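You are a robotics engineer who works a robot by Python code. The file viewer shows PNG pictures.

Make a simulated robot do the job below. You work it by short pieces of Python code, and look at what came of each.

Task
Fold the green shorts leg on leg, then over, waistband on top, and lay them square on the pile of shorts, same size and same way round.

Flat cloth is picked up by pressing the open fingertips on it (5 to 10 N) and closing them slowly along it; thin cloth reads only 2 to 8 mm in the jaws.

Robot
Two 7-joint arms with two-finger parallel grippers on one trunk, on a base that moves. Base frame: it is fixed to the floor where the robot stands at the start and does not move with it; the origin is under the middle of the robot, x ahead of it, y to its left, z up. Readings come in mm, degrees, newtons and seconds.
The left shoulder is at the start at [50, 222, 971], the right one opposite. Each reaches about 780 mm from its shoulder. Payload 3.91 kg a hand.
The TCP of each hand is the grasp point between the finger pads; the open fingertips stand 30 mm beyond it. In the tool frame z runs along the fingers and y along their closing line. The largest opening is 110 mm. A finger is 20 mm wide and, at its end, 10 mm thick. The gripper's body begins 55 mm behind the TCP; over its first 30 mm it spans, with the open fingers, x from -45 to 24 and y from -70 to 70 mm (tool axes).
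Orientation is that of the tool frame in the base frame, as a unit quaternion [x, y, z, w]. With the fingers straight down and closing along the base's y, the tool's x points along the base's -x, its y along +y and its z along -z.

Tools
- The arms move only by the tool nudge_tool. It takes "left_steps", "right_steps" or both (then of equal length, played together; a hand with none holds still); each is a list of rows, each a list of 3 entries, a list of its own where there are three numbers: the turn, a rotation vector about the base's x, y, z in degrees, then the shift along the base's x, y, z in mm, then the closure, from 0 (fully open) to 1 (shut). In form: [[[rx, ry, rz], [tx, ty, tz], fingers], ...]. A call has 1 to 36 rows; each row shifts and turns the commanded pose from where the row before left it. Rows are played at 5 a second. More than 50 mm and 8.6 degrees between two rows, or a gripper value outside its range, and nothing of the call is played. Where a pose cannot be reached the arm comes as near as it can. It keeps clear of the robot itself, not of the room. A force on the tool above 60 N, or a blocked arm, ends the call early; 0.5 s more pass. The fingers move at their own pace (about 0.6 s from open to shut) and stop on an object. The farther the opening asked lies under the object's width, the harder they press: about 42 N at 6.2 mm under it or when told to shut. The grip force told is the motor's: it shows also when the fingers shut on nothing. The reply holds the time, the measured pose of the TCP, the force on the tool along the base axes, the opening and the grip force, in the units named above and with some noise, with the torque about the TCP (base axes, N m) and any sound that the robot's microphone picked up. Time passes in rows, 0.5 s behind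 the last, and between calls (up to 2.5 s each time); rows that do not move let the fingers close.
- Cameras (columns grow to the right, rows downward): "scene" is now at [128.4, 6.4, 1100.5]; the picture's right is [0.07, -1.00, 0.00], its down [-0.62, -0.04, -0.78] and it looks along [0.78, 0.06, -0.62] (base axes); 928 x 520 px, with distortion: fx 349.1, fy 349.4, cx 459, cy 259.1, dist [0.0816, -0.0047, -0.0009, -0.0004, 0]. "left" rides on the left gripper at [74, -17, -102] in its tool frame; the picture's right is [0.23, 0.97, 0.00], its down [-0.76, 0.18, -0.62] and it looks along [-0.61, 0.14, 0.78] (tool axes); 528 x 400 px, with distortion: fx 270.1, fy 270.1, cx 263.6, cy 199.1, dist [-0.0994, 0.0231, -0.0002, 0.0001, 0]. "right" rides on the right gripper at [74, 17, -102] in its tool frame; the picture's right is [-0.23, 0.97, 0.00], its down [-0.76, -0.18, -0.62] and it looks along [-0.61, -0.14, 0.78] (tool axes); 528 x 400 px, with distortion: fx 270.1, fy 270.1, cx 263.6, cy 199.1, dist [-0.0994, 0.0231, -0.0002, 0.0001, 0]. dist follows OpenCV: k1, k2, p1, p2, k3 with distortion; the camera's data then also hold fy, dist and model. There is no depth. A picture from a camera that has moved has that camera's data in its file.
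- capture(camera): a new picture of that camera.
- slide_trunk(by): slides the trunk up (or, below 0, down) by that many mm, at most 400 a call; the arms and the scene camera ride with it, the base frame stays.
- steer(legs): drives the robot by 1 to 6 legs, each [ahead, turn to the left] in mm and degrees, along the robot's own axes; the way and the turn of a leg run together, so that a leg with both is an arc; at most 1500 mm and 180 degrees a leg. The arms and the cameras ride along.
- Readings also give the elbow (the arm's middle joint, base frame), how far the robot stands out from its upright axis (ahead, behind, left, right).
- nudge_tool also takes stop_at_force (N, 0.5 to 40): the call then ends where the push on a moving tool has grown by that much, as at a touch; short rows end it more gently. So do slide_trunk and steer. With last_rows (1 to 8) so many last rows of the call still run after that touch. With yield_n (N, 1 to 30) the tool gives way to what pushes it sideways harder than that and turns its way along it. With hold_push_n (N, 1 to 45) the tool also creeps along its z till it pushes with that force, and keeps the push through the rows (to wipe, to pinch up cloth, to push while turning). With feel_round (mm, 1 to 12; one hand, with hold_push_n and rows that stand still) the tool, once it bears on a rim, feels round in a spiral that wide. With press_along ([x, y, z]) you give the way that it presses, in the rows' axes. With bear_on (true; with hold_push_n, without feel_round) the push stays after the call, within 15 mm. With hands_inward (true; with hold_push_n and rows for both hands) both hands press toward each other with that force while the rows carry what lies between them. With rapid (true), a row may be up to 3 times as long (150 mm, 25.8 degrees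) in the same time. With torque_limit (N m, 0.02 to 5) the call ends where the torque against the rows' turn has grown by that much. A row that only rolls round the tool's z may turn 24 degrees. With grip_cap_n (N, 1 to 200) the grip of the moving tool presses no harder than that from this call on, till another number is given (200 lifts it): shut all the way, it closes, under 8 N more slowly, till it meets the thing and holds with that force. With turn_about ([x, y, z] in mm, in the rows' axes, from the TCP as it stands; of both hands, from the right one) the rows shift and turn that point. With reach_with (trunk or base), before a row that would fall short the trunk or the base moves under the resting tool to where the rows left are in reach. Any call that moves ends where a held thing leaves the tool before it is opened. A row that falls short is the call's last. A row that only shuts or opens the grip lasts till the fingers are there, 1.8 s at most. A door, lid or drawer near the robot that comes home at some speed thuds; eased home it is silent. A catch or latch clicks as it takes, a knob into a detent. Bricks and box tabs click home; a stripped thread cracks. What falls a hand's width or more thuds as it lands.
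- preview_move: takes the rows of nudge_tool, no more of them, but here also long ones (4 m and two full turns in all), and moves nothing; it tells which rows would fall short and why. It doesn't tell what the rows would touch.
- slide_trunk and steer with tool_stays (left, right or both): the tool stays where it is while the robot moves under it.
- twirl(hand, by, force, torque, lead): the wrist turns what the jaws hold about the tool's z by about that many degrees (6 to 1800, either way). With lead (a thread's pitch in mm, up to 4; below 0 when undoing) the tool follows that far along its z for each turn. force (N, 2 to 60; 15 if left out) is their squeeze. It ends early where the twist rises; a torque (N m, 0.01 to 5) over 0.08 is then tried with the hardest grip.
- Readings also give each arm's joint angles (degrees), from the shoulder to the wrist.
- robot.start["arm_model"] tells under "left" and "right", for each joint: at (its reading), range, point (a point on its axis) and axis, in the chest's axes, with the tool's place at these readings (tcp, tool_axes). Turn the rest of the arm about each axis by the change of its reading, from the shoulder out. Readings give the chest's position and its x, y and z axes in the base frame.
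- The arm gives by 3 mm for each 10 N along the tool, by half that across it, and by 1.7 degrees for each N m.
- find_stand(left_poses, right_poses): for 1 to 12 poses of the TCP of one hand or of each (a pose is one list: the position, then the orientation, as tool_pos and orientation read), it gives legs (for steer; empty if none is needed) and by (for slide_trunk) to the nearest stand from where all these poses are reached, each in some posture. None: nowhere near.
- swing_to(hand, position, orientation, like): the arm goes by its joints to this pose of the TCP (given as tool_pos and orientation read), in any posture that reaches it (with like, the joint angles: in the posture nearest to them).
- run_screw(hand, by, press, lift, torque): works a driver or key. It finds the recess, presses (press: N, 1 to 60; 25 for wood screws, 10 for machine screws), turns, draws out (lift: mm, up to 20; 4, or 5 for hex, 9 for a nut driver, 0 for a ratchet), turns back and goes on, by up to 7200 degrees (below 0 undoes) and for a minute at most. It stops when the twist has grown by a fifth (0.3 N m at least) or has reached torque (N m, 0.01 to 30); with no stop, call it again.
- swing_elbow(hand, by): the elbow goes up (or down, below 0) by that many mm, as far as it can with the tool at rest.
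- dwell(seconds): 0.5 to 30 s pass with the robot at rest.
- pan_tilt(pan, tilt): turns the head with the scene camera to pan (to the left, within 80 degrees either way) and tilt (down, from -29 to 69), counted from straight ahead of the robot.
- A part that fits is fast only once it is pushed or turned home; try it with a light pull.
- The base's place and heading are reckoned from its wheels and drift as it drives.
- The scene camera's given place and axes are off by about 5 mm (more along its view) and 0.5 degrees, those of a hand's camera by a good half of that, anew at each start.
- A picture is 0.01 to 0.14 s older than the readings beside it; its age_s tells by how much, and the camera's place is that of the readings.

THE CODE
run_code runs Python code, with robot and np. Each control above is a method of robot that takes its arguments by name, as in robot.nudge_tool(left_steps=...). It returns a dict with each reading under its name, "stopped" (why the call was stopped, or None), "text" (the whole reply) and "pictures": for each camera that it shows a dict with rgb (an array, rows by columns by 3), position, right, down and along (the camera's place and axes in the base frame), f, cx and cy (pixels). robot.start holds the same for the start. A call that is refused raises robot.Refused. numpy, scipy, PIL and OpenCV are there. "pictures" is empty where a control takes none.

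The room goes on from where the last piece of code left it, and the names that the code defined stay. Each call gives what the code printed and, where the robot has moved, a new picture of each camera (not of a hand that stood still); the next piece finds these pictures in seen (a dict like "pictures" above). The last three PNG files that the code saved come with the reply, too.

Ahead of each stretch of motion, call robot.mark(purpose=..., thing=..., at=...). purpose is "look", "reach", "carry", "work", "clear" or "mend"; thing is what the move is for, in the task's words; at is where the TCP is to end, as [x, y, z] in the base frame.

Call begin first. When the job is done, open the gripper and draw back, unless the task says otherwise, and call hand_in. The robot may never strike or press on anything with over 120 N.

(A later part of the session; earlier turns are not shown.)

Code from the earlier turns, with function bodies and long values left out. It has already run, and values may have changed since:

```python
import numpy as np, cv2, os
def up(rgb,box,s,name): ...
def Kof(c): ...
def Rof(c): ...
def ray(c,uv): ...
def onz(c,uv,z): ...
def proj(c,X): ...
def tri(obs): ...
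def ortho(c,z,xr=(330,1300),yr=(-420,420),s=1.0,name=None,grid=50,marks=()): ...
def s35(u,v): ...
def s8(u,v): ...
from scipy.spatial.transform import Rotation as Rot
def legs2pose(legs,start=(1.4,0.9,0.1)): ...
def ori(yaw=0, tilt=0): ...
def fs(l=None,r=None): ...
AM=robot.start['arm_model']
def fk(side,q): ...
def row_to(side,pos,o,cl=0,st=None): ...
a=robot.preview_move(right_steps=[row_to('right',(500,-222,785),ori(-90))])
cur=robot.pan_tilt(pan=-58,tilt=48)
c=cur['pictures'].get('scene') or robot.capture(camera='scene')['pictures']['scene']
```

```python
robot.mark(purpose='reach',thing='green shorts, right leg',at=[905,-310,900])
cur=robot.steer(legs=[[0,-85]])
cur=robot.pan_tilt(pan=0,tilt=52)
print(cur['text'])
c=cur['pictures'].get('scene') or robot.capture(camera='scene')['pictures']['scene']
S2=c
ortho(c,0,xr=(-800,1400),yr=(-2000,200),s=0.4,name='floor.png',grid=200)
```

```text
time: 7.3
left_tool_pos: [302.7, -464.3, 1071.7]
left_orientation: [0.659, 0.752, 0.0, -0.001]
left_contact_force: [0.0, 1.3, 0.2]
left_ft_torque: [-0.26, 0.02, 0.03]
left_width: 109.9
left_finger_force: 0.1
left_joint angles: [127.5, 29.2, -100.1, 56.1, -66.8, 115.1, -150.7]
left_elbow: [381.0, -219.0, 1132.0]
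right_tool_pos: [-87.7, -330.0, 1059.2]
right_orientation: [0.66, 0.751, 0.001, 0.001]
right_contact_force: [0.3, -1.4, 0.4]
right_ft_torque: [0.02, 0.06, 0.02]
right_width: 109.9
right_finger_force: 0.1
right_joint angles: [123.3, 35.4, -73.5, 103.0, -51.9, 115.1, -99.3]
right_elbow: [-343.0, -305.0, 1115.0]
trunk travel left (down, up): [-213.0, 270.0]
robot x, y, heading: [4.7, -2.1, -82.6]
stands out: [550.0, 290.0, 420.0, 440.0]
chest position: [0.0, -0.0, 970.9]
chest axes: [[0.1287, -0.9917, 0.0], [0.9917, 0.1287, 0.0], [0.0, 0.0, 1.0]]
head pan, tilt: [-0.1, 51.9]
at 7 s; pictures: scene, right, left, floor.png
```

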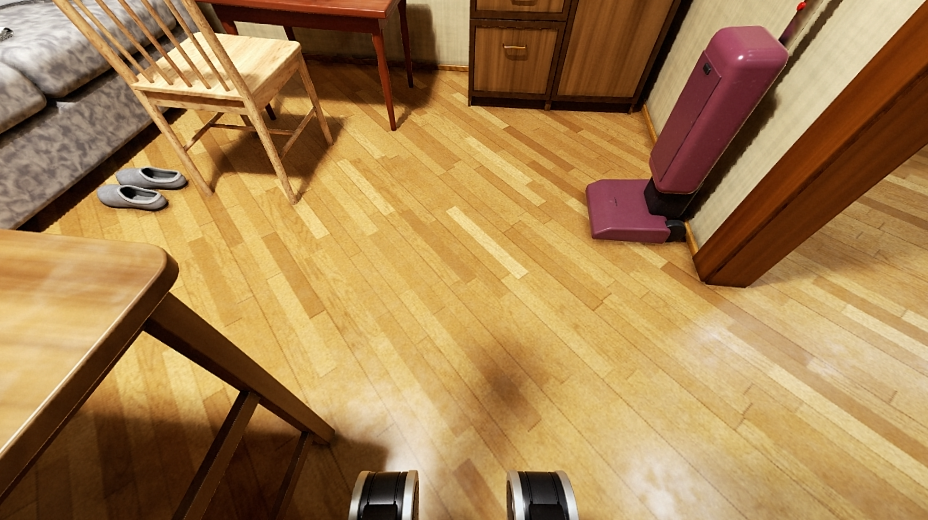

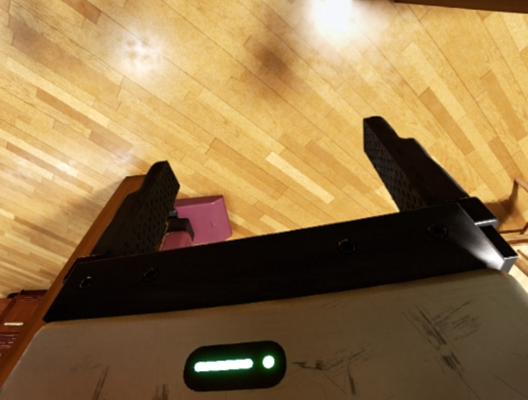

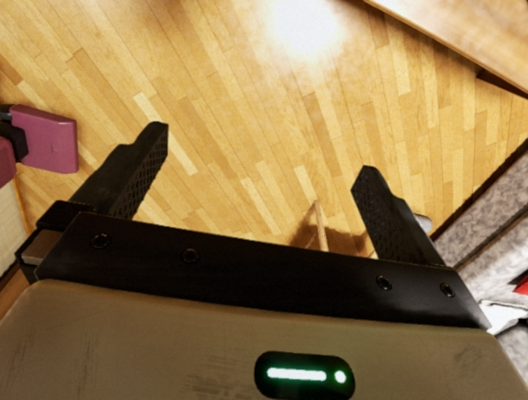

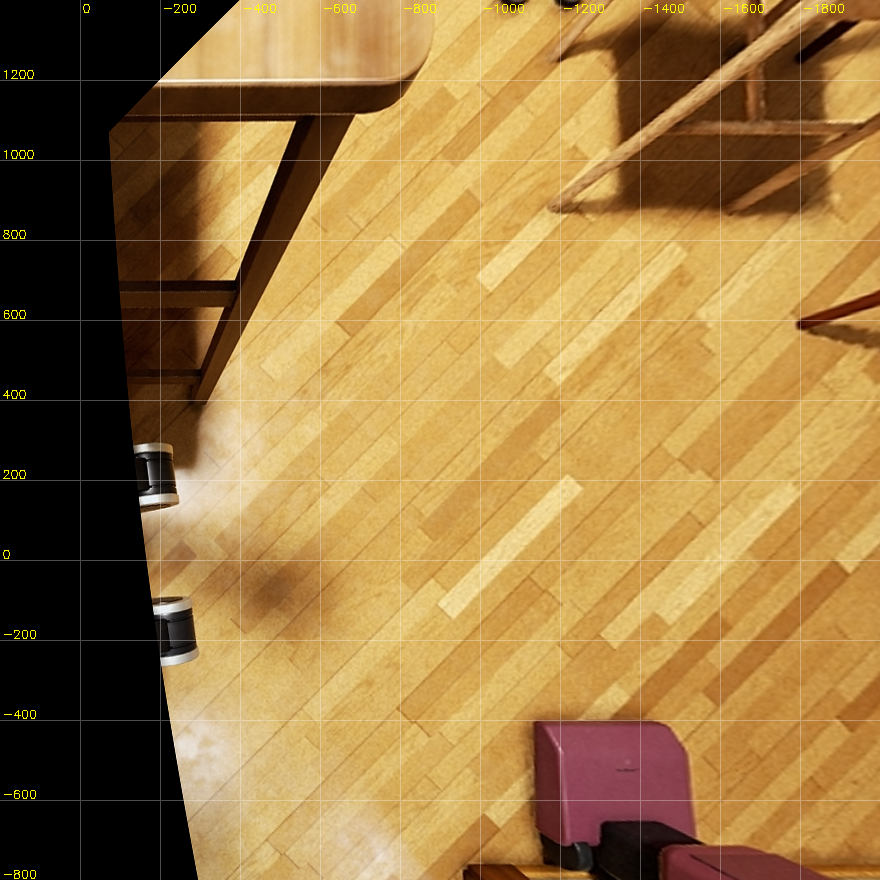

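```python
print(legs2pose([[370,0],[548,82.6]],cur['robot x, y, heading']))
robot.mark(purpose='reach',thing='green shorts, right leg',at=[905,-310,900])
cur=robot.steer(legs=[[370,0],[548,83.5]])
print(cur['text'])
```

```text
[ 429.3 -700.2    0. ]
time: 13.3
left_tool_pos: [921.7, -454.9, 1071.5]
left_orientation: [-0.001, 1.0, -0.001, -0.001]
left_contact_force: [-2.6, 0.4, -0.6]
left_ft_torque: [-0.11, -0.17, -0.16]
left_width: 109.9
left_finger_force: 0.1
left_joint angles: [127.5, 29.3, -100.0, 56.1, -66.8, 115.1, -150.7]
left_elbow: [688.0, -345.0, 1132.0]
right_tool_pos: [738.4, -825.2, 1059.2]
right_orientation: [0.0, 1.0, 0.001, 0.0]
right_contact_force: [-0.5, 0.9, -0.5]
right_ft_torque: [-0.12, -0.05, 0.03]
right_width: 109.9
right_finger_force: 0.1
right_joint angles: [123.3, 35.4, -73.5, 103.0, -51.9, 115.2, -99.4]
right_elbow: [681.0, -1075.0, 1115.0]
trunk travel left (down, up): [-213.0, 270.0]
robot x, y, heading: [423.1, -696.5, 0.0]
stands out: [550.0, 290.0, 420.0, 440.0]
chest position: [422.3, -695.6, 970.9]
chest axes: [[1.0, -0.0002, 0.0001], [0.0002, 1.0, 0.0], [-0.0001, 0.0, 1.0]]
head pan, tilt: [-0.1, 51.9]
cut short: leg 2
at 13 s; pictures: scene, right, left
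```

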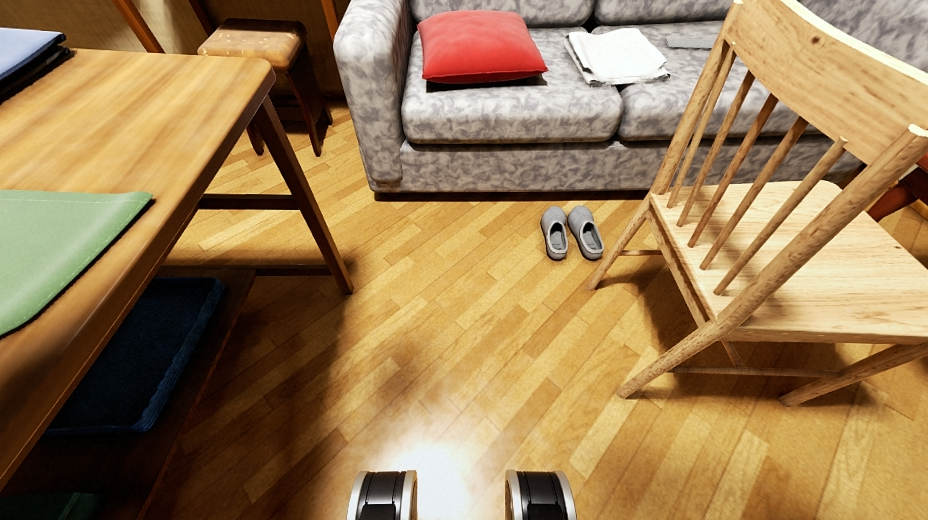

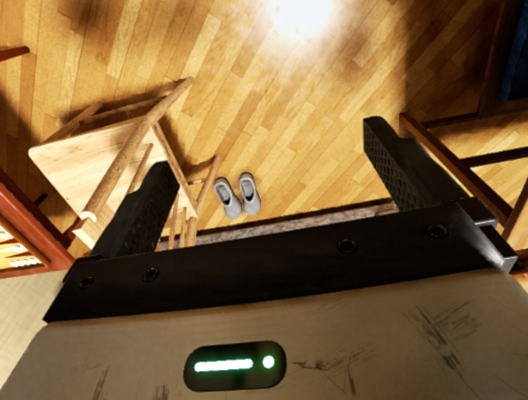

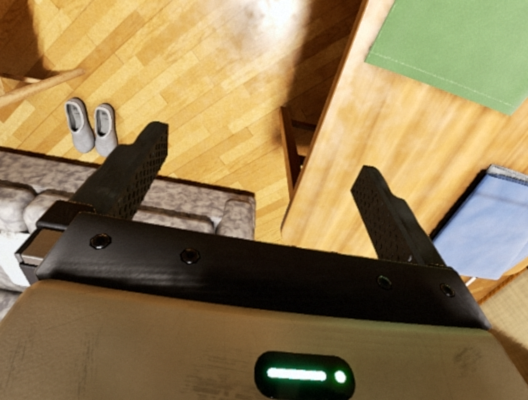

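```python
print(cur['stopped'])
S3,R3,L3=seen['scene'],seen['right'],seen['left']
print('chair top near',tri([(S3,(917,130)),(R3,(88,215))]))
print('chair leg near',onz(S3,(622,395),0),'far',onz(S3,(592,288),0))
print('table far leg',onz(S3,(349,294),0),'shelf corner',onz(S3,(256,270),150),onz(S3,(256,270),100))
print('sofa',onz(S3,(375,200),0))
print('hem corner',tri([(S3,(152,194)),(L3,(366,62))]))
print('inner hem corner',onz(L3,(520,113),755))
print('wheels',[onz(S3,uv,z) for uv in((360,472),(568,472)) for z in(100,150)])
ortho(S3,754,xr=(600,1400),yr=(-500,200),s=1,name='a.png')
ortho(L3,754,xr=(600,1400),yr=(-500,200),s=1,name='b.png')
```

```text
None
chair top near (array([  861.3, -1129.3,   867.3]), [0.8029069582877626, 0.8029069582877643])
chair leg near [  876.4 -1178.3     0. ] far [ 1252.2 -1183.9     0. ]
table far leg [1228.2 -299.2    0. ] shelf corner [1226.7  -42.7  150. ] [1263.6   -7.6  100. ]
sofa [1726.3 -320.8    0. ]
hem corner (array([ 889.8, -313.5,  767.9]), [0.7709027803178904, 0.770902780317814])
inner hem corner [892.  -14.1 755. ]
wheels [array([ 670.5, -462.2,  100. ]), array([ 663.8, -474.1,  150. ]), array([ 669.6, -953.8,  100. ]), array([ 662.9, -940.6,  150. ])]
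at 13 s; pictures: a.png, b.png
```

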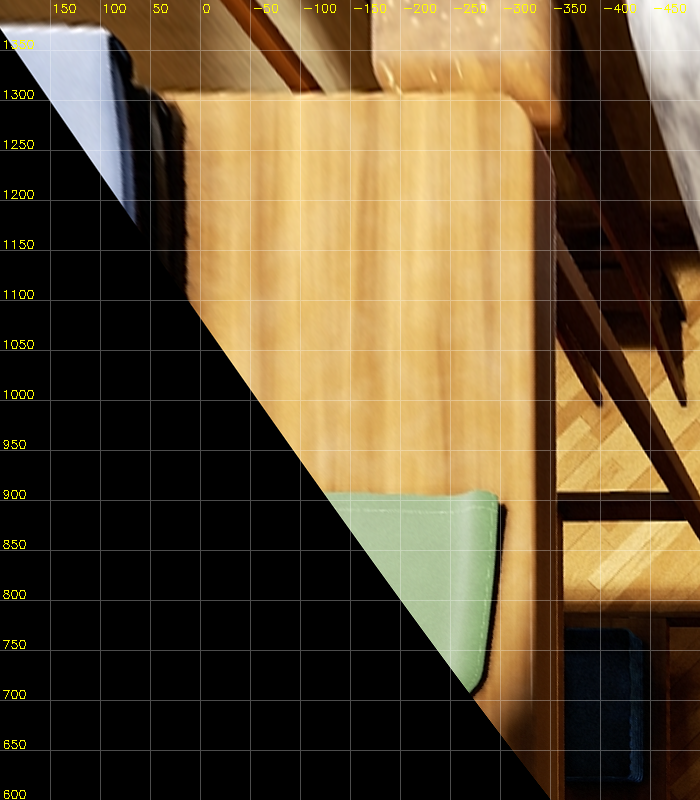

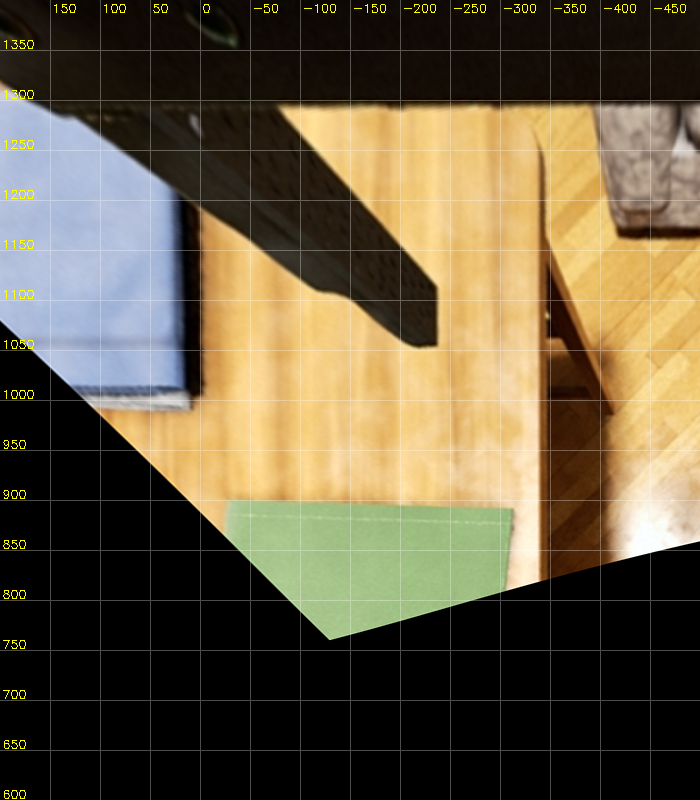

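```python
robot.mark(purpose='reach',thing='green shorts, right leg',at=[870,-290,900])
cur=robot.steer(legs=[[215,0],[162,94]])
print(cur['text'])
```

```text
time: 19.0
left_tool_pos: [467.7, -105.5, 1071.2]
left_orientation: [0.73, -0.684, 0.001, 0.0]
left_contact_force: [-0.5, -2.0, 0.2]
left_ft_torque: [0.12, -0.18, 0.09]
left_width: 109.9
left_finger_force: 0.1
left_joint angles: [127.4, 29.2, -100.0, 56.0, -66.9, 115.1, -150.8]
left_elbow: [374.0, -346.0, 1132.0]
right_tool_pos: [849.7, -265.4, 1059.2]
right_orientation: [0.729, -0.685, -0.001, 0.001]
right_contact_force: [0.0, -0.7, 0.0]
right_ft_torque: [0.2, 0.0, 0.01]
right_width: 109.9
right_finger_force: 0.1
right_joint angles: [123.3, 35.4, -73.4, 103.0, -51.9, 115.2, -99.3]
right_elbow: [1102.0, -307.0, 1115.0]
trunk travel left (down, up): [-213.0, 270.0]
robot x, y, heading: [740.6, -590.6, 93.5]
stands out: [550.0, 290.0, 420.0, 440.0]
chest position: [740.1, -589.0, 970.9]
chest axes: [[-0.0632, 0.998, -0.0001], [-0.998, -0.0632, 0.0], [0.0, 0.0001, 1.0]]
head pan, tilt: [-0.1, 51.9]
at 19 s; pictures: scene, right, left
```

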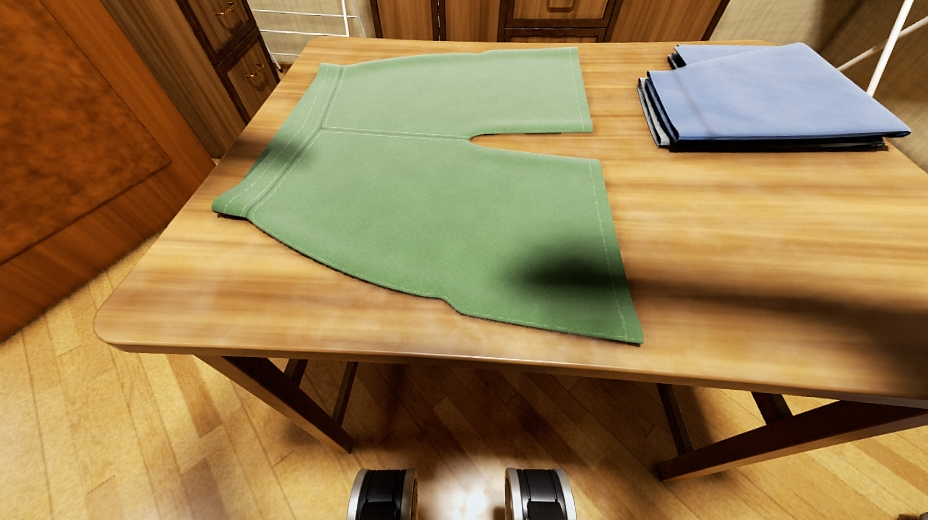

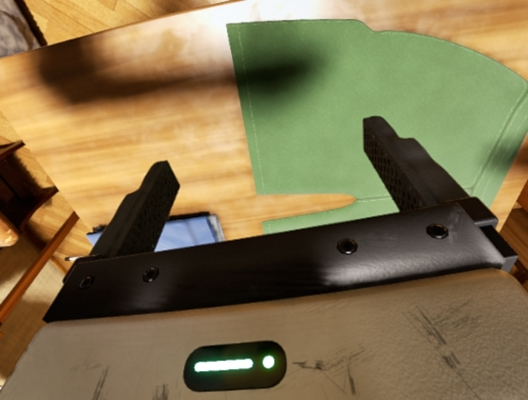

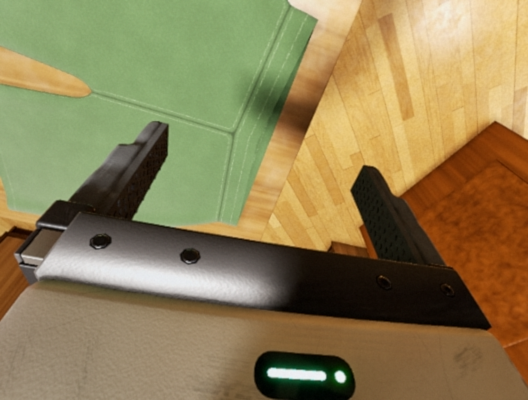

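```python
S4,R4,L4=seen['scene'],seen['right'],seen['left']
print('crotch',tri([(S4,(470,140)),(R4,(356,199)),(L4,(92,92))]))
print('seamC',tri([(S4,(322,128)),(L4,(233,133))]))
print('hemRo',tri([(S4,(643,343)),(R4,(227,24))]))
print('hemRi',tri([(S4,(599,160)),(R4,(257,193))]))
print('hemLi',tri([(S4,(593,132)),(R4,(263,221))]))
print('wR',tri([(S4,(213,210)),(L4,(318,20))]))
print('wL',tri([(S4,(321,64)),(L4,(236,224))]))
ortho(S4,758,xr=(330,1360),yr=(-400,420),s=1.1,name='a.png')
up(S4['rgb'],(620,30,928,170),4.5,'pile.png')
ortho(L4,758,xr=(330,1000),yr=(-400,420),s=1.1,name='b.png')
```

```text
crotch (array([715.4,  11.4, 759.9]), [6.30179410228965, 4.5258279547255755, 3.1307784157178995])
seamC (array([486.2,  17.8, 767.3]), [3.0007235189403456, 3.0007235189404486])
hemRo (array([ 888. , -319.9,  779.6]), [3.333153439689265, 3.3331534396894615])
hemRi (array([895.7, -60.9, 787.1]), [0.8983096189148962, 0.8983096189148843])
hemLi (array([897.4,   5.6, 787.4]), [2.068968844305266, 2.068968844304913])
wR (array([ 416. , -172.9,  771.9]), [0.06039825887878521, 0.06039825887872409])
wL (array([435.1, 205.1, 777.1]), [1.8146914004776002, 1.8146914004776324])
at 19 s; pictures: a.png, pile.png, b.png
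```

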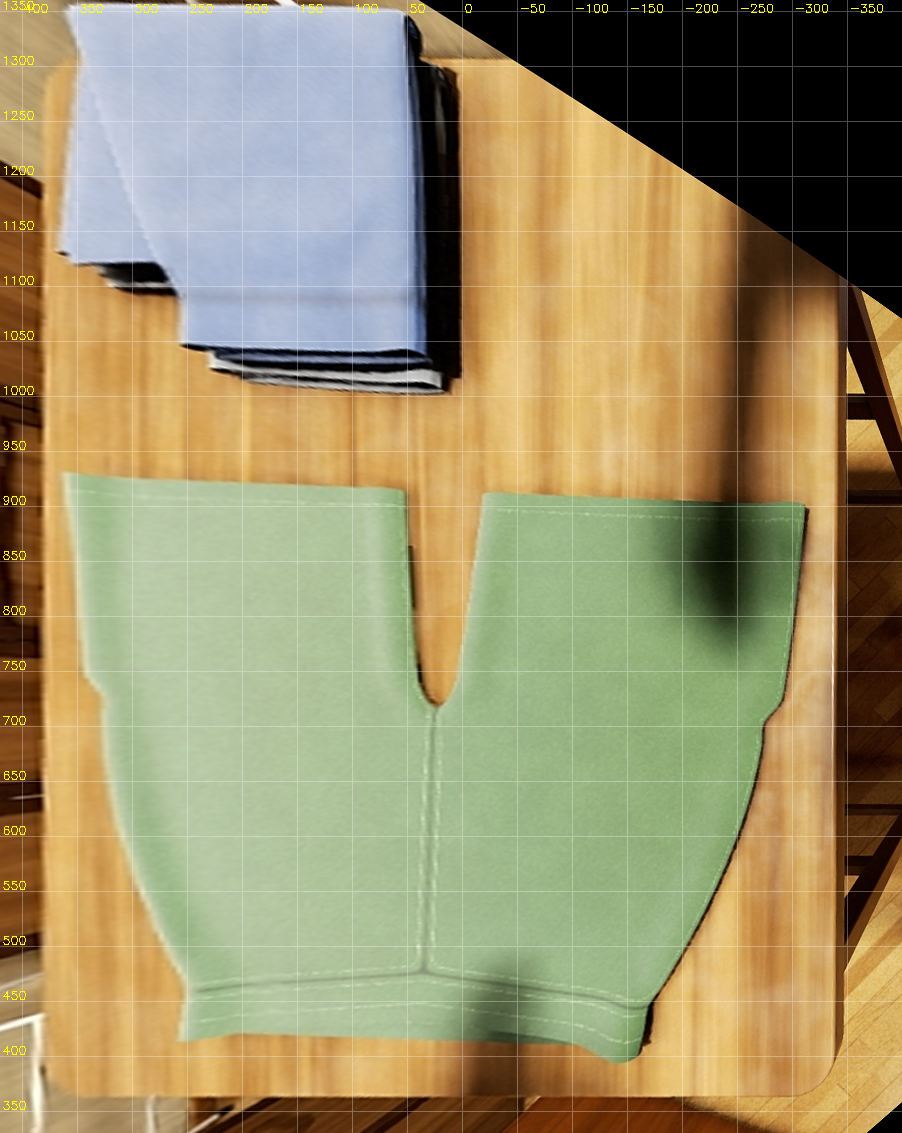

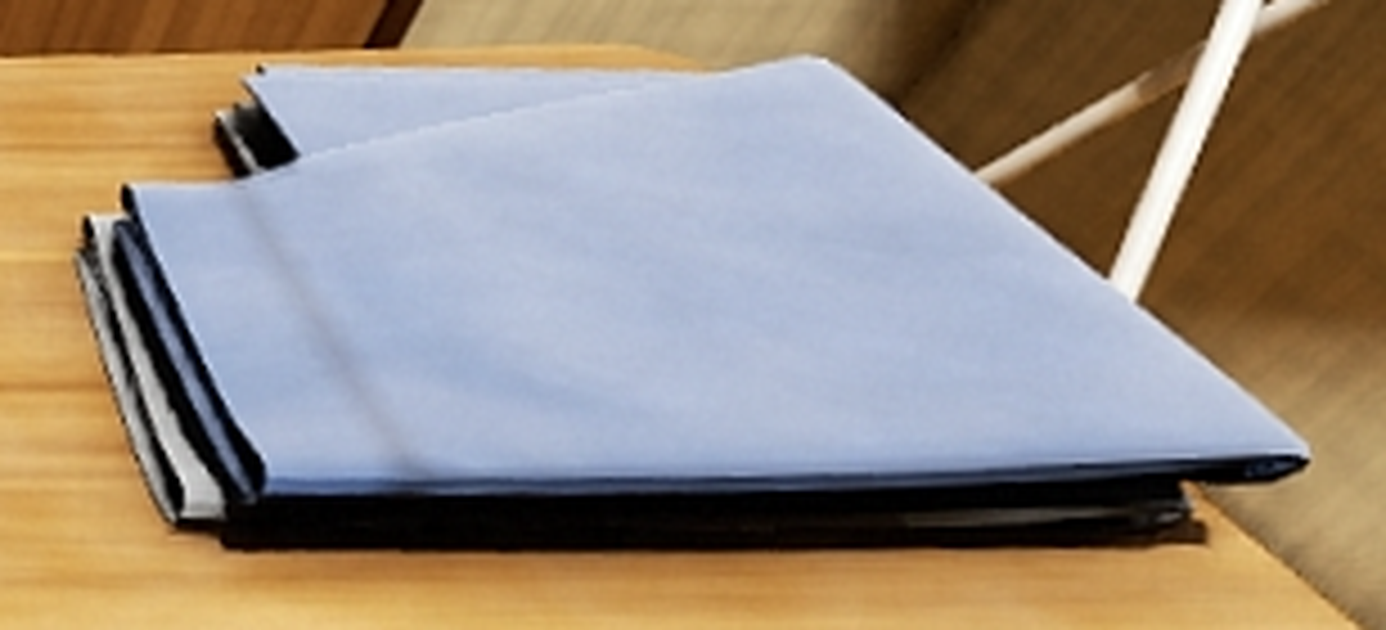

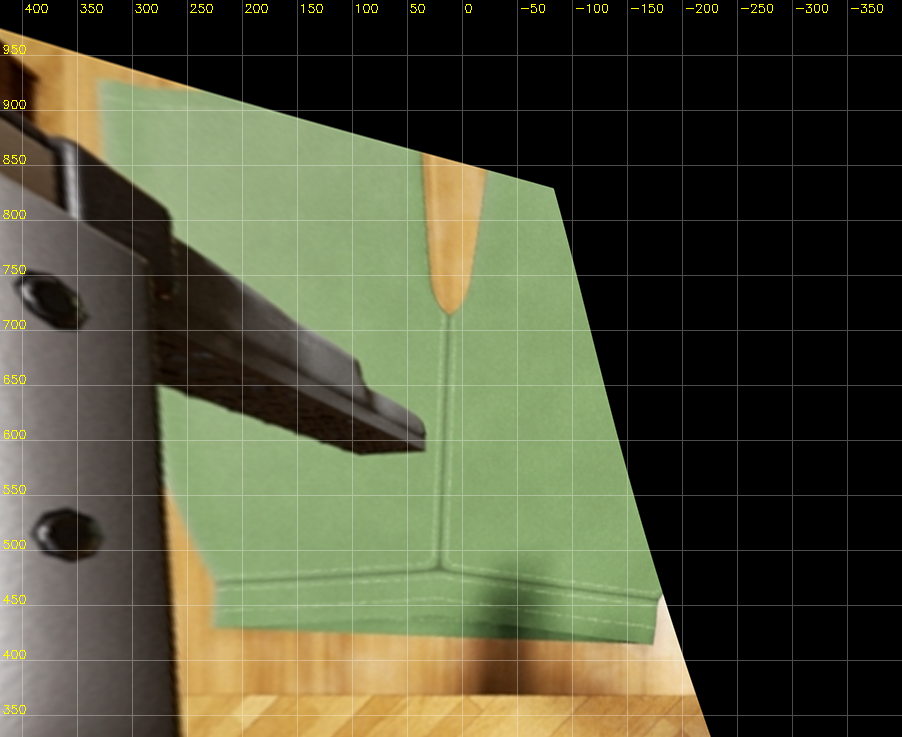

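```python
from scipy.spatial.transform import Slerp
def pose(side,st=None):
    st=st or cur
    return np.array(st[side+'_tool_pos'],float),Rot.from_quat(st[side+'_orientation'])
def rows_from(side,poses,st=None):
    p,o=pose(side,st); rows=[]
    for P_,O_,cl in poses:
        rows.append([(O_*o.inv()).as_rotvec(degrees=True).tolist(),(np.array(P_,float)-p).tolist(),float(cl)])
        p,o=np.array(P_,float),O_
    return rows
def ease(n):
    t=np.arange(1,n+1)/n
    return 0.5*t+0.5*(3*t**2-2*t**3)
def line(side,P1,O1,cl0,cl1,n,st=None,start=None):
    p,o=start or pose(side,st); sl=Slerp([0,1],Rot.concatenate([o,O1]))
    return [(p+(np.array(P1,float)-p)*t,sl(min(t,1.0)),cl0+(cl1-cl0)*t) for t in ease(n)]
def short(r):
    print('t',r['time'],'stopped',r['stopped'],'base',r['robot x, y, heading'])
    for s in('left','right'):
        print(s,r[s+'_tool_pos'],np.round(r[s+'_orientation'],3).tolist(),'F',r[s+'_contact_force'],'w',r[s+'_width'],'g',r[s+'_finger_force'],'q',r[s+'_joint angles'],'el',r[s+'_elbow'])
    known=('time','left_','right_','trunk','robot x','stands out','chest','head pan')
    ex=[l for l in r['text'].split('\n') if not l.startswith(known)]
    if ex: print(ex)
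def move(l=None,r=None,preview=False,**kw):
    global cur
    a={}
    if l is not None: a['left_steps']=rows_from('left',l)
    if r is not None: a['right_steps']=rows_from('right',r)
    if preview:
        t=robot.preview_move(**a)['text']; print(t); return t
    cur=robot.nudge_tool(**a,**kw); short(cur); return cur
print('hem corner R cam',onz(R4,(227,24),765),onz(R4,(257,193),765),onz(R4,(263,221),765))
print('waist L cam',onz(L4,(318,20),768),onz(L4,(289,3),768),onz(L4,(236,224),768),onz(L4,(233,133),762),onz(L4,(92,92),762))
cl=1-46/110
lp=line('left',(438,-158,835),ori(178),0,cl,15)
rp=line('right',(866,-298,835),ori(-2),0,cl,15)
t=move(lp,rp,preview=True)
if 'every row' in t:
    robot.mark(purpose='reach',thing='green shorts, right side seam at waistband and hem',at=[866,-298,835])
    move(lp,rp)
```

```text
hem corner R cam [ 887.4 -316.8  765. ] [898.4 -43.7 765. ] [899.4  28.  765. ]
waist L cam [ 415.2 -172.8  768. ] [ 457.5 -179.4  768. ] [432.5 212.2 768. ] [483.7  18.3 762. ] [711.   11.1 762. ]
every row is in reach
t 22.6 stopped None base [740.6, -590.5, 93.5]
left [437.9, -158.5, 834.6] [1.0, -0.017, 0.001, 0.001] F [1.3, -1.2, -2.4] w 45.5 g 0.0 q [122.8, 52.0, -123.8, 100.3, -71.7, 80.1, -54.8] el [280.0, -397.0, 1068.0]
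right [865.7, -298.0, 834.4] [0.016, 1.0, -0.002, 0.0] F [-1.0, 1.7, 10.0] w 45.5 g 0.0 q [126.0, 45.0, -113.9, 137.0, -70.3, 74.4, -0.6] el [1144.0, -327.0, 1095.0]
["left joints allow a turn about the tool's z of: [120.0, -230.0]", "right joints allow a turn about the tool's z of: [190.0, -170.0]"]
at 23 s; pictures: scene, right, left
```

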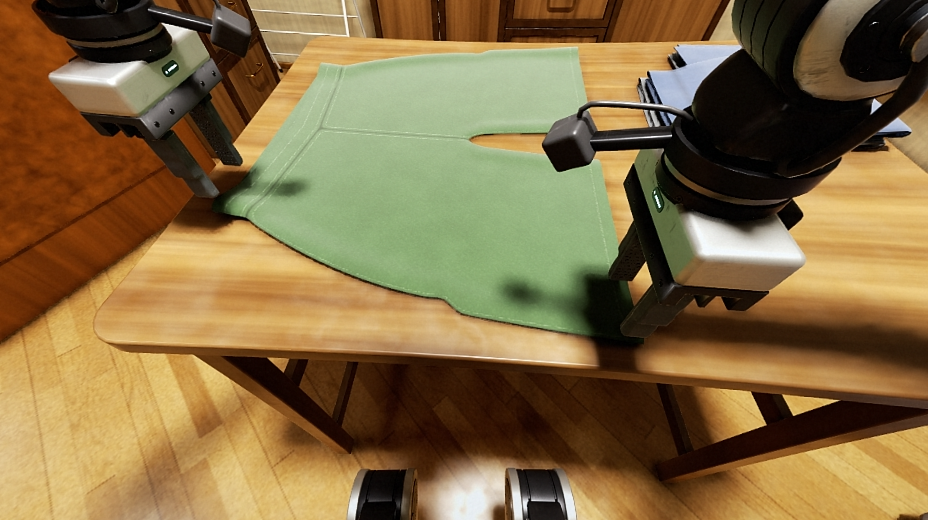

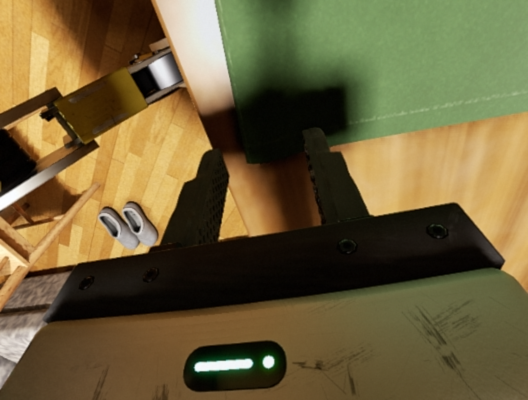

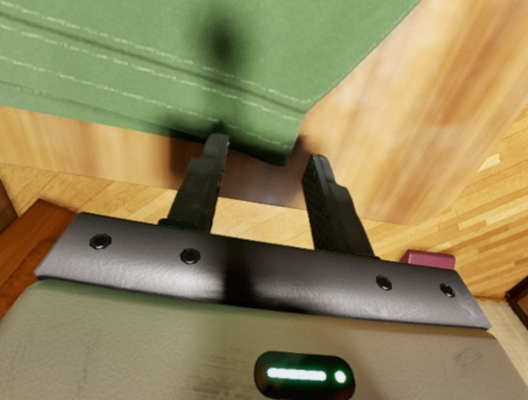

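```python
S5,R5,L5=seen['scene'],seen['right'],seen['left']
print('hem corner',tri([(R4,(227,24)),(R5,(247,163))]))
print('waist corner',tri([(L4,(318,20)),(L5,(286,166))]))
print('waist seam end',tri([(L4,(289,3)),(L5,(305,112))]))
ortho(R5,762,xr=(760,940),yr=(-380,-200),s=4,name='a.png',grid=20)
ortho(L5,768,xr=(370,550),yr=(-250,-70),s=4,name='b.png',grid=20)
c=robot.capture(camera='right'); print(c['text'][:900])
```

```text
hem corner (array([ 887.1, -316.8,  768. ]), [0.21106940233278534, 0.21106940233282143])
waist corner (array([ 418.9, -175.4,  780.4]), [2.7945680672908217, 2.7945680672907245])
waist seam end (array([ 458.8, -179.8,  779.1]), [0.4939424738279544, 0.49394247382790024])
taken
at 23 s; pictures: a.png, b.png
```

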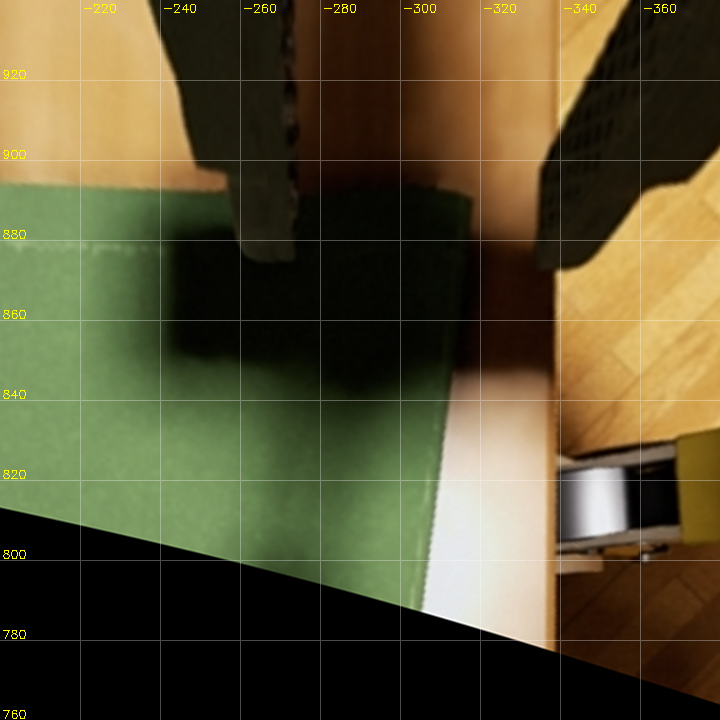

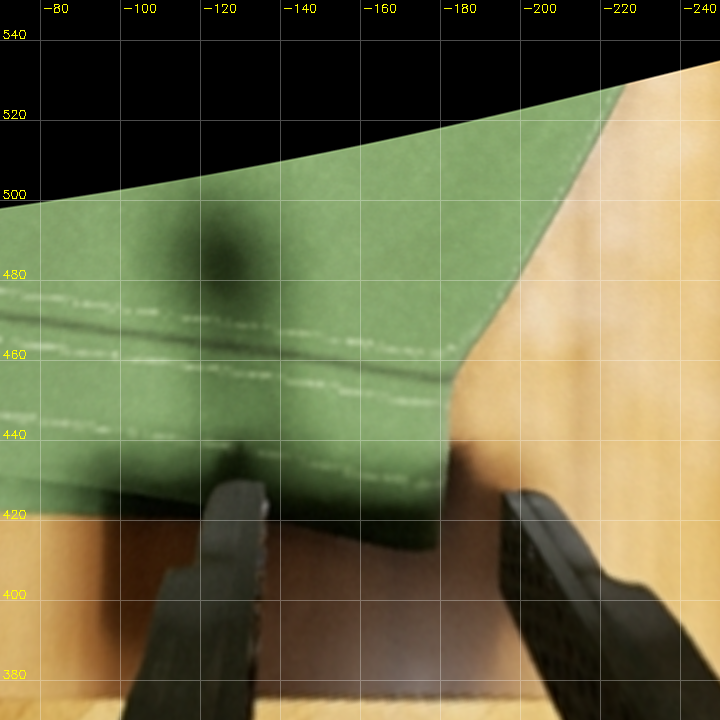

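```python
robot.mark(purpose='reach',thing='green shorts, right side seam at waistband and hem',at=[866,-298,801])
lp=line('left',(440,-161.5,801),ori(178),cl,cl,4)
rp=line('right',(866,-298,801),ori(-2),cl,cl,4)
move(lp,rp)
```

```text
t 23.8 stopped None base [740.6, -590.5, 93.5]
left [440.0, -161.4, 800.9] [1.0, -0.017, 0.0, 0.001] F [1.2, -2.6, -1.2] w 45.5 g 0.1 q [117.4, 52.9, -122.6, 102.0, -76.0, 77.2, -52.8] el [277.0, -392.0, 1050.0]
right [865.8, -298.5, 801.7] [0.02, 1.0, 0.002, -0.001] F [-0.6, 2.1, 8.8] w 45.5 g 0.1 q [121.6, 44.0, -117.4, 138.5, -78.1, 70.8, 3.0] el [1140.0, -315.0, 1082.0]
["left joints allow a turn about the tool's z of: [120.0, -230.0]", "right joints allow a turn about the tool's z of: [180.0, -170.0]"]
at 24 s; pictures: scene, right, left
```

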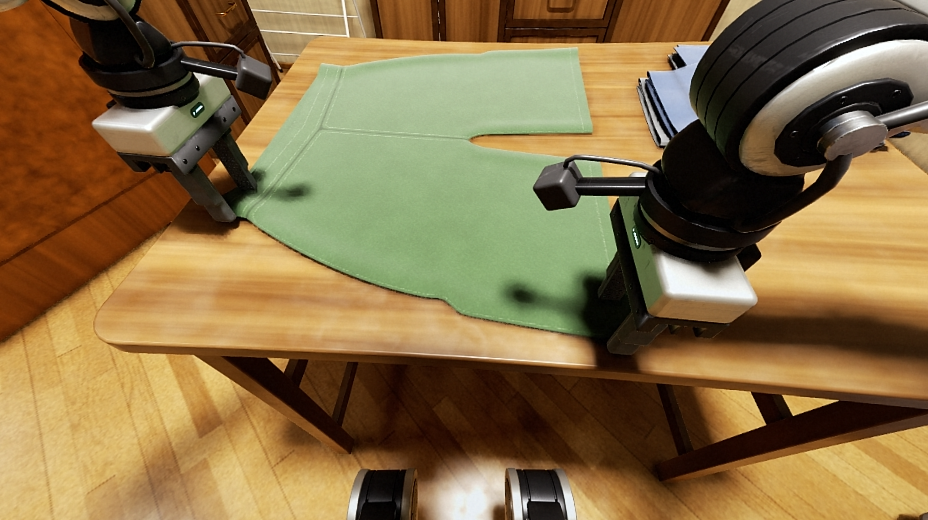

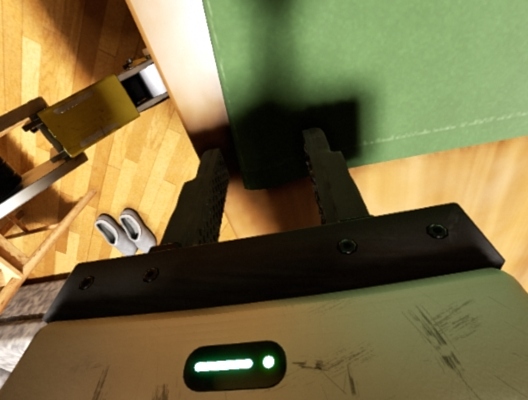

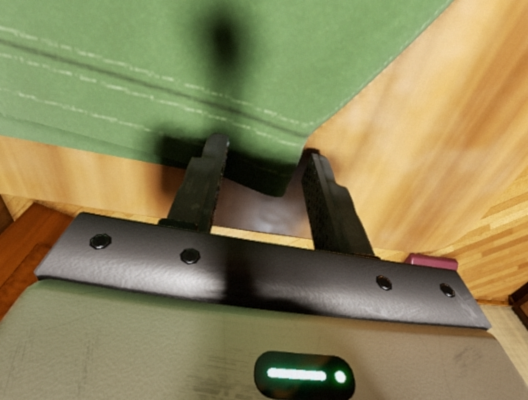

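```python
robot.mark(purpose='reach',thing='green shorts, right side seam at waistband and hem',at=[866,-298,788])
rows=[[[0,0,0],[0,0,-2.0],cl]]*11
cur=robot.nudge_tool(left_steps=rows,right_steps=rows,stop_at_force=6); short(cur)
```

```text
t 25.7 stopped stopped in row 7 (left hand): the force on the tool changed by as much as was asked; the commanded pose now lies on the row's line, as far along as the tool got base [740.6, -590.5, 93.5]
left [439.9, -160.8, 793.5] [1.0, -0.017, -0.001, -0.002] F [0.6, -0.2, 2.0] w 45.2 g 0.0 q [116.4, 53.0, -122.7, 102.1, -76.9, 76.2, -52.6] el [277.0, -391.0, 1047.0]
right [865.7, -298.2, 792.6] [0.02, 1.0, 0.004, -0.001] F [0.1, -1.4, 0.9] w 45.5 g 0.4 q [120.2, 43.7, -118.2, 138.7, -80.4, 70.0, 3.9] el [1138.0, -312.0, 1077.0]
["left joints allow a turn about the tool's z of: [120.0, -230.0]", "right joints allow a turn about the tool's z of: [180.0, -170.0]", "stopped in row 7 (left hand): the force on the tool changed by as much as was asked; the commanded pose now lies on the row's line, as far along as the tool got"]
at 26 s; pictures: scene, right, left
```

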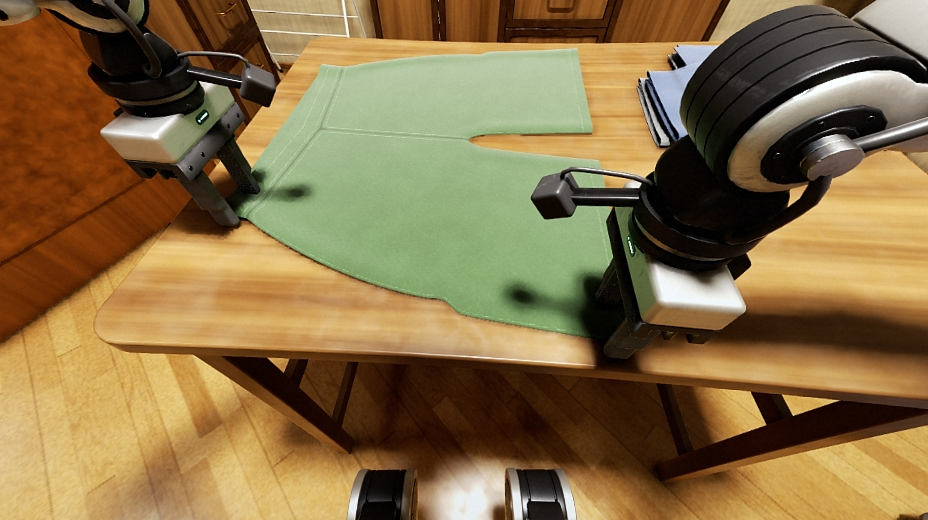

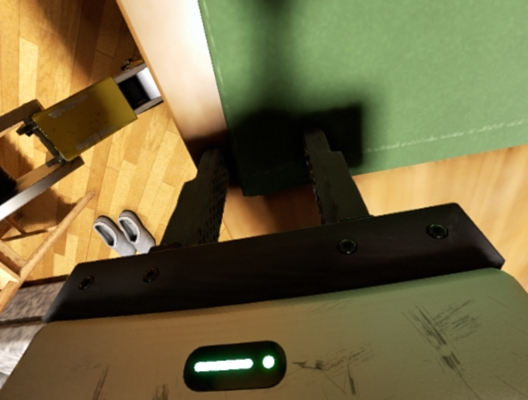

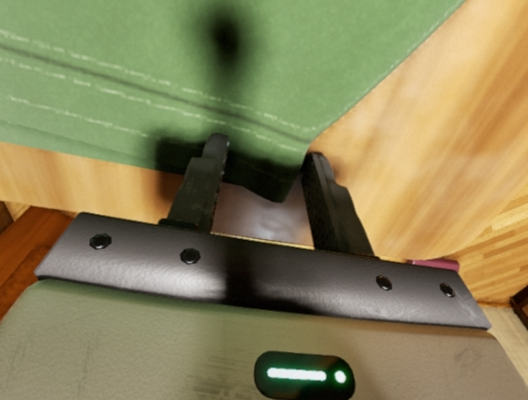

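```python
robot.mark(purpose='work',thing='green shorts, pinch up the right side seam',at=[866,-279,792])
rows=[[[0,0,0],[0,0,0],cl]]*3
for k in range(1,10):
    rows.append([[0,0,0],[0.07,2.1,0],cl+(1-cl)*k/9])
rows+=[[[0,0,0],[0,0,0],1.0]]
cur=robot.nudge_tool(left_steps=rows,right_steps=rows,hold_push_n=7); short(cur)
```

```text
t 28.5 stopped None base [740.6, -590.5, 93.5]
left [441.5, -143.2, 793.3] [1.0, -0.018, 0.001, -0.003] F [1.6, -1.6, 6.6] w 8.4 g 26.5 q [114.6, 50.3, -121.6, 97.5, -76.0, 75.9, -54.6] el [285.0, -378.0, 1046.0]
right [866.8, -280.4, 792.7] [0.017, 1.0, 0.0, -0.002] F [-1.9, -3.5, 6.3] w 6.7 g 14.0 q [119.2, 44.0, -118.2, 134.8, -79.7, 70.7, -0.5] el [1140.0, -311.0, 1073.0]
["left joints allow a turn about the tool's z of: [110.0, -230.0]", "right joints allow a turn about the tool's z of: [180.0, -170.0]"]
at 29 s; pictures: scene, right, left
```

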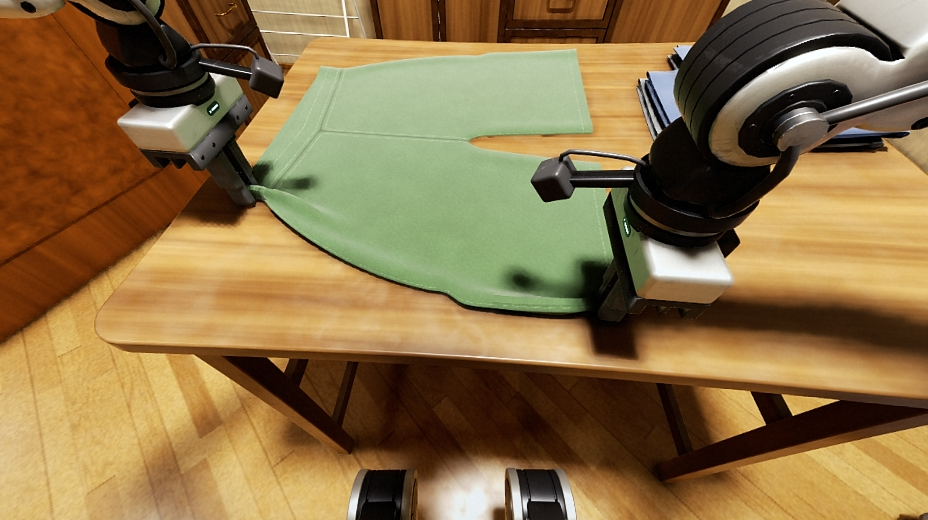

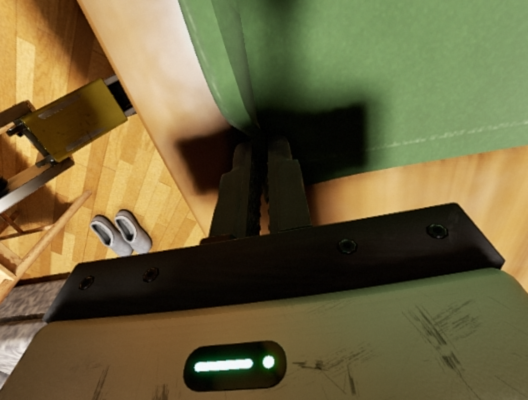

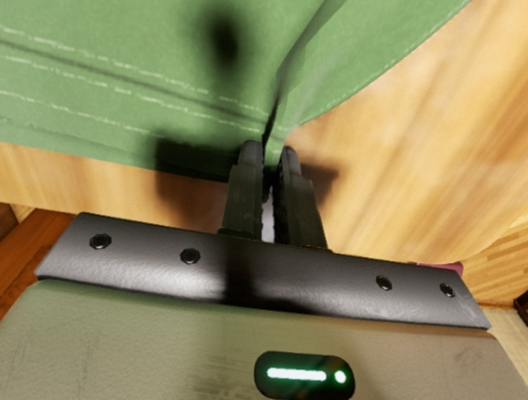

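```python
ZT=763.0
O=np.array([484,17.,0]); ang=np.radians(-2); U=np.array([np.cos(ang),np.sin(ang),0]); V=np.array([-np.sin(ang),np.cos(ang),0]); Z=np.array([0,0,1.])
def tip(side,st=None):
    p,o=pose(side,st); return p+30*o.apply([0,0,1])
def asv(p): return np.array([(p-O)@U,(p-O)@V,p[2]-ZT])
def tcp_from_tip(t,o): return t-30*o.apply([0,0,1])
def foldpose(side,a,s,h,phi):
    o=Rot.from_rotvec(U*np.radians(phi))*ori(178 if side=='left' else -2)
    return tcp_from_tip(O+a*U+s*V+(ZT+h)*Z,o),o
g0={s:asv(tip(s)) for s in('left','right')}; print(g0)
def part1(side,h1,phi1,n=14):
    a0,s0,_=g0[side]; out=[]
    for t in ease(n):
        w=0.68*t+0.32*t**3
        h=h1*(1.12*t-0.12*t**3)
        out.append((*foldpose(side,a0+7*t**2,s0+(-70-s0)*w,h,phi1*t),1.0))
    return out
lp=part1('left',135,10); rp=part1('right',265,22)
t=move(lp,rp,preview=True)
if 'every row' in t:
    robot.mark(purpose='work',thing='green shorts, fold leg on leg',at=rp[-1][0].tolist())
    move(lp,rp)
```

```text
{'left': array([ -36.8, -161.4,    0.3]), 'right': array([ 392.8, -283.9,   -0.3])}
every row is in reach
t 31.8 stopped None base [740.6, -590.5, 93.5]
left [451.6, -56.3, 924.0] [0.996, -0.019, -0.003, -0.086] F [0.3, 1.2, -0.9] w 8.1 g 24.5 q [120.3, 38.5, -113.3, 74.9, -71.4, 84.5, -63.6] el [330.9, -350.0, 1088.0]
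right [879.9, -77.2, 1052.3] [0.019, 0.981, 0.191, 0.005] F [-1.2, -1.0, -4.7] w 2.6 g 42.3 q [133.7, 32.8, -104.8, 83.6, -73.2, 91.3, -36.3] el [1091.0, -324.0, 1148.0]
["left joints allow a turn about the tool's z of: [110.0, -240.0]", "right joints allow a turn about the tool's z of: [220.0, -130.0]"]
at 32 s; pictures: scene, right, left
```

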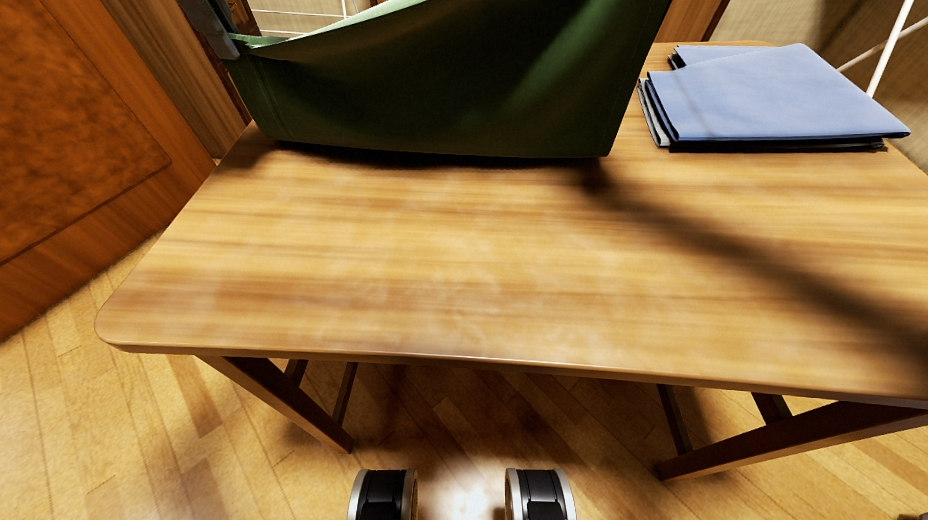

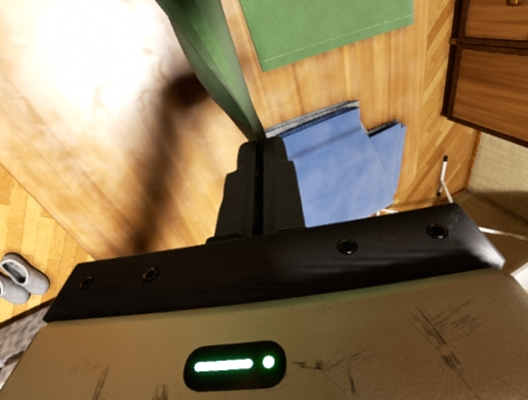

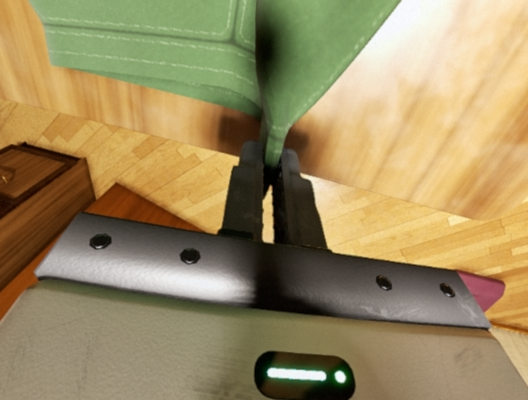

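```python
S6,R6,L6=seen['scene'],seen['right'],seen['left']
print('hemLi',onz(R6,(263,72),766),'hemLo',onz(R6,(414,23),768),'wL',onz(L6,(51,66),770),'seamC',onz(L6,(252,46),766))
robot.mark(purpose='work',thing='green shorts, fold leg on leg',at=[871,73,1052])
cur=robot.steer(legs=[[150,0]]); short(cur); print(cur['stands out'])
```

```text
hemLi [902.5  33.1 766. ] hemLo [910.9 312.5 768. ] wL [428.2 202.6 770. ] seamC [486.1 -11.5 766. ]
t 37.7 stopped stopped in leg 1: the robot was blocked (the scanner: something stands in the base's way); the commanded pose is now the measured one base [731.3, -457.6, 93.8]
left [442.9, 75.6, 923.8] [0.996, -0.018, -0.003, -0.085] F [0.9, 1.2, -1.6] w 8.1 g 25.0 q [120.4, 38.6, -113.3, 75.0, -71.5, 84.4, -63.5] el [322.0, -218.0, 1088.0]
right [871.6, 55.4, 1051.7] [0.019, 0.981, 0.191, 0.005] F [-2.7, -0.3, -3.7] w 2.6 g 41.5 q [133.7, 32.9, -104.8, 83.8, -73.3, 91.3, -36.1] el [1083.0, -191.0, 1148.0]
['stops so far: 1', "stopped in leg 1: the robot was blocked (the scanner: something stands in the base's way); the commanded pose is now the measured one"]
[600.0, 290.0, 460.0, 440.0]
at 38 s; pictures: scene, right, left
```

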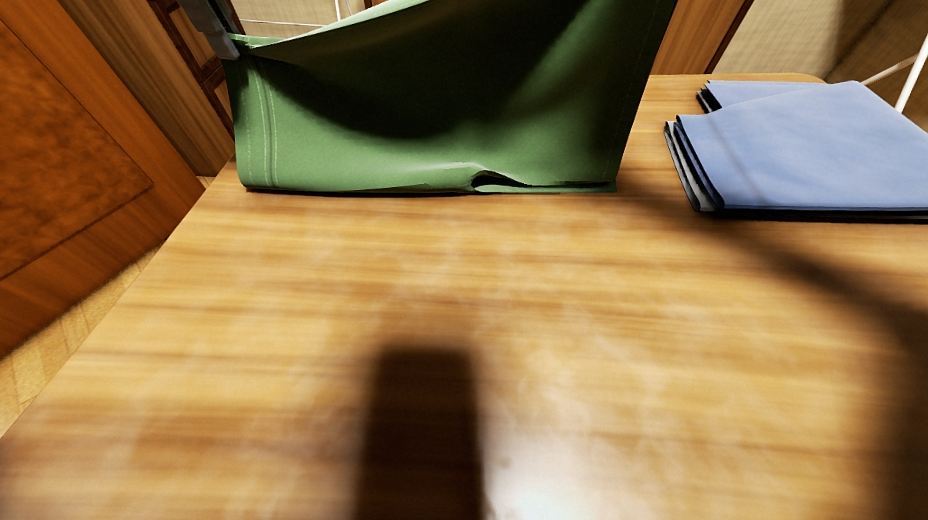

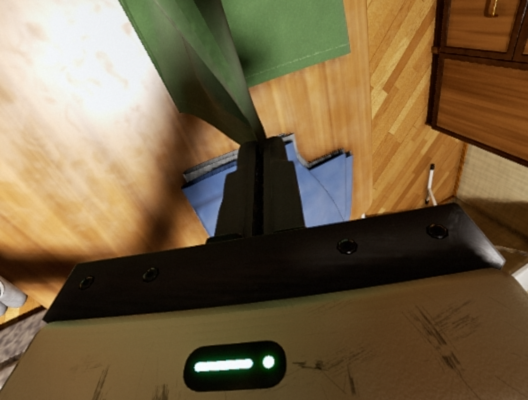

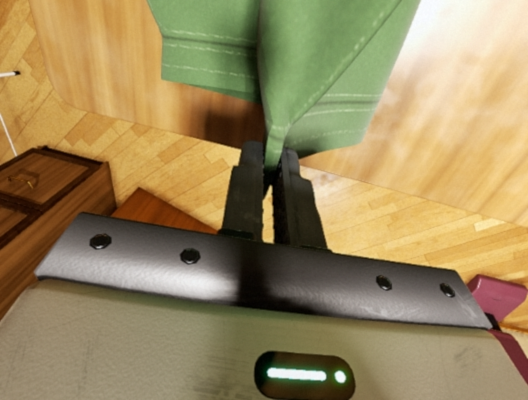

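```python
S7,R7,L7=seen['scene'],seen['right'],seen['left']
print('hemLo',tri([(R6,(414,23)),(R7,(351,52))]),onz(R7,(351,52),768))
print('wL',tri([(L6,(51,66)),(L7,(162,79))]),onz(L7,(162,79),772),'seam end',onz(L7,(162,37),774))
print('hemLi',onz(R7,(180,112),766))
print('fold at waist',onz(L7,(361,144),772))
ortho(R7,768,xr=(700,1350),yr=(-100,420),s=1.6,name='a.png')
ortho(L7,772,xr=(360,620),yr=(-100,320),s=2.5,name='b.png')
up(S7['rgb'],(200,0,700,220),2.8,'c.png')
```

```text
hemLo (array([912.3, 316.5, 764.3]), [0.33961007075511135, 0.3396100707551853]) [911.5 314.  768. ]
wL (array([428.1, 206.1, 766.3]), [1.2414983094976944, 1.2414983094978491]) [431.3 203.1 772. ] seam end [469.8 201.7 774. ]
hemLi [902.   34.8 766. ]
fold at waist [416.6  -3.  772. ]
at 38 s; pictures: a.png, b.png, c.png
```

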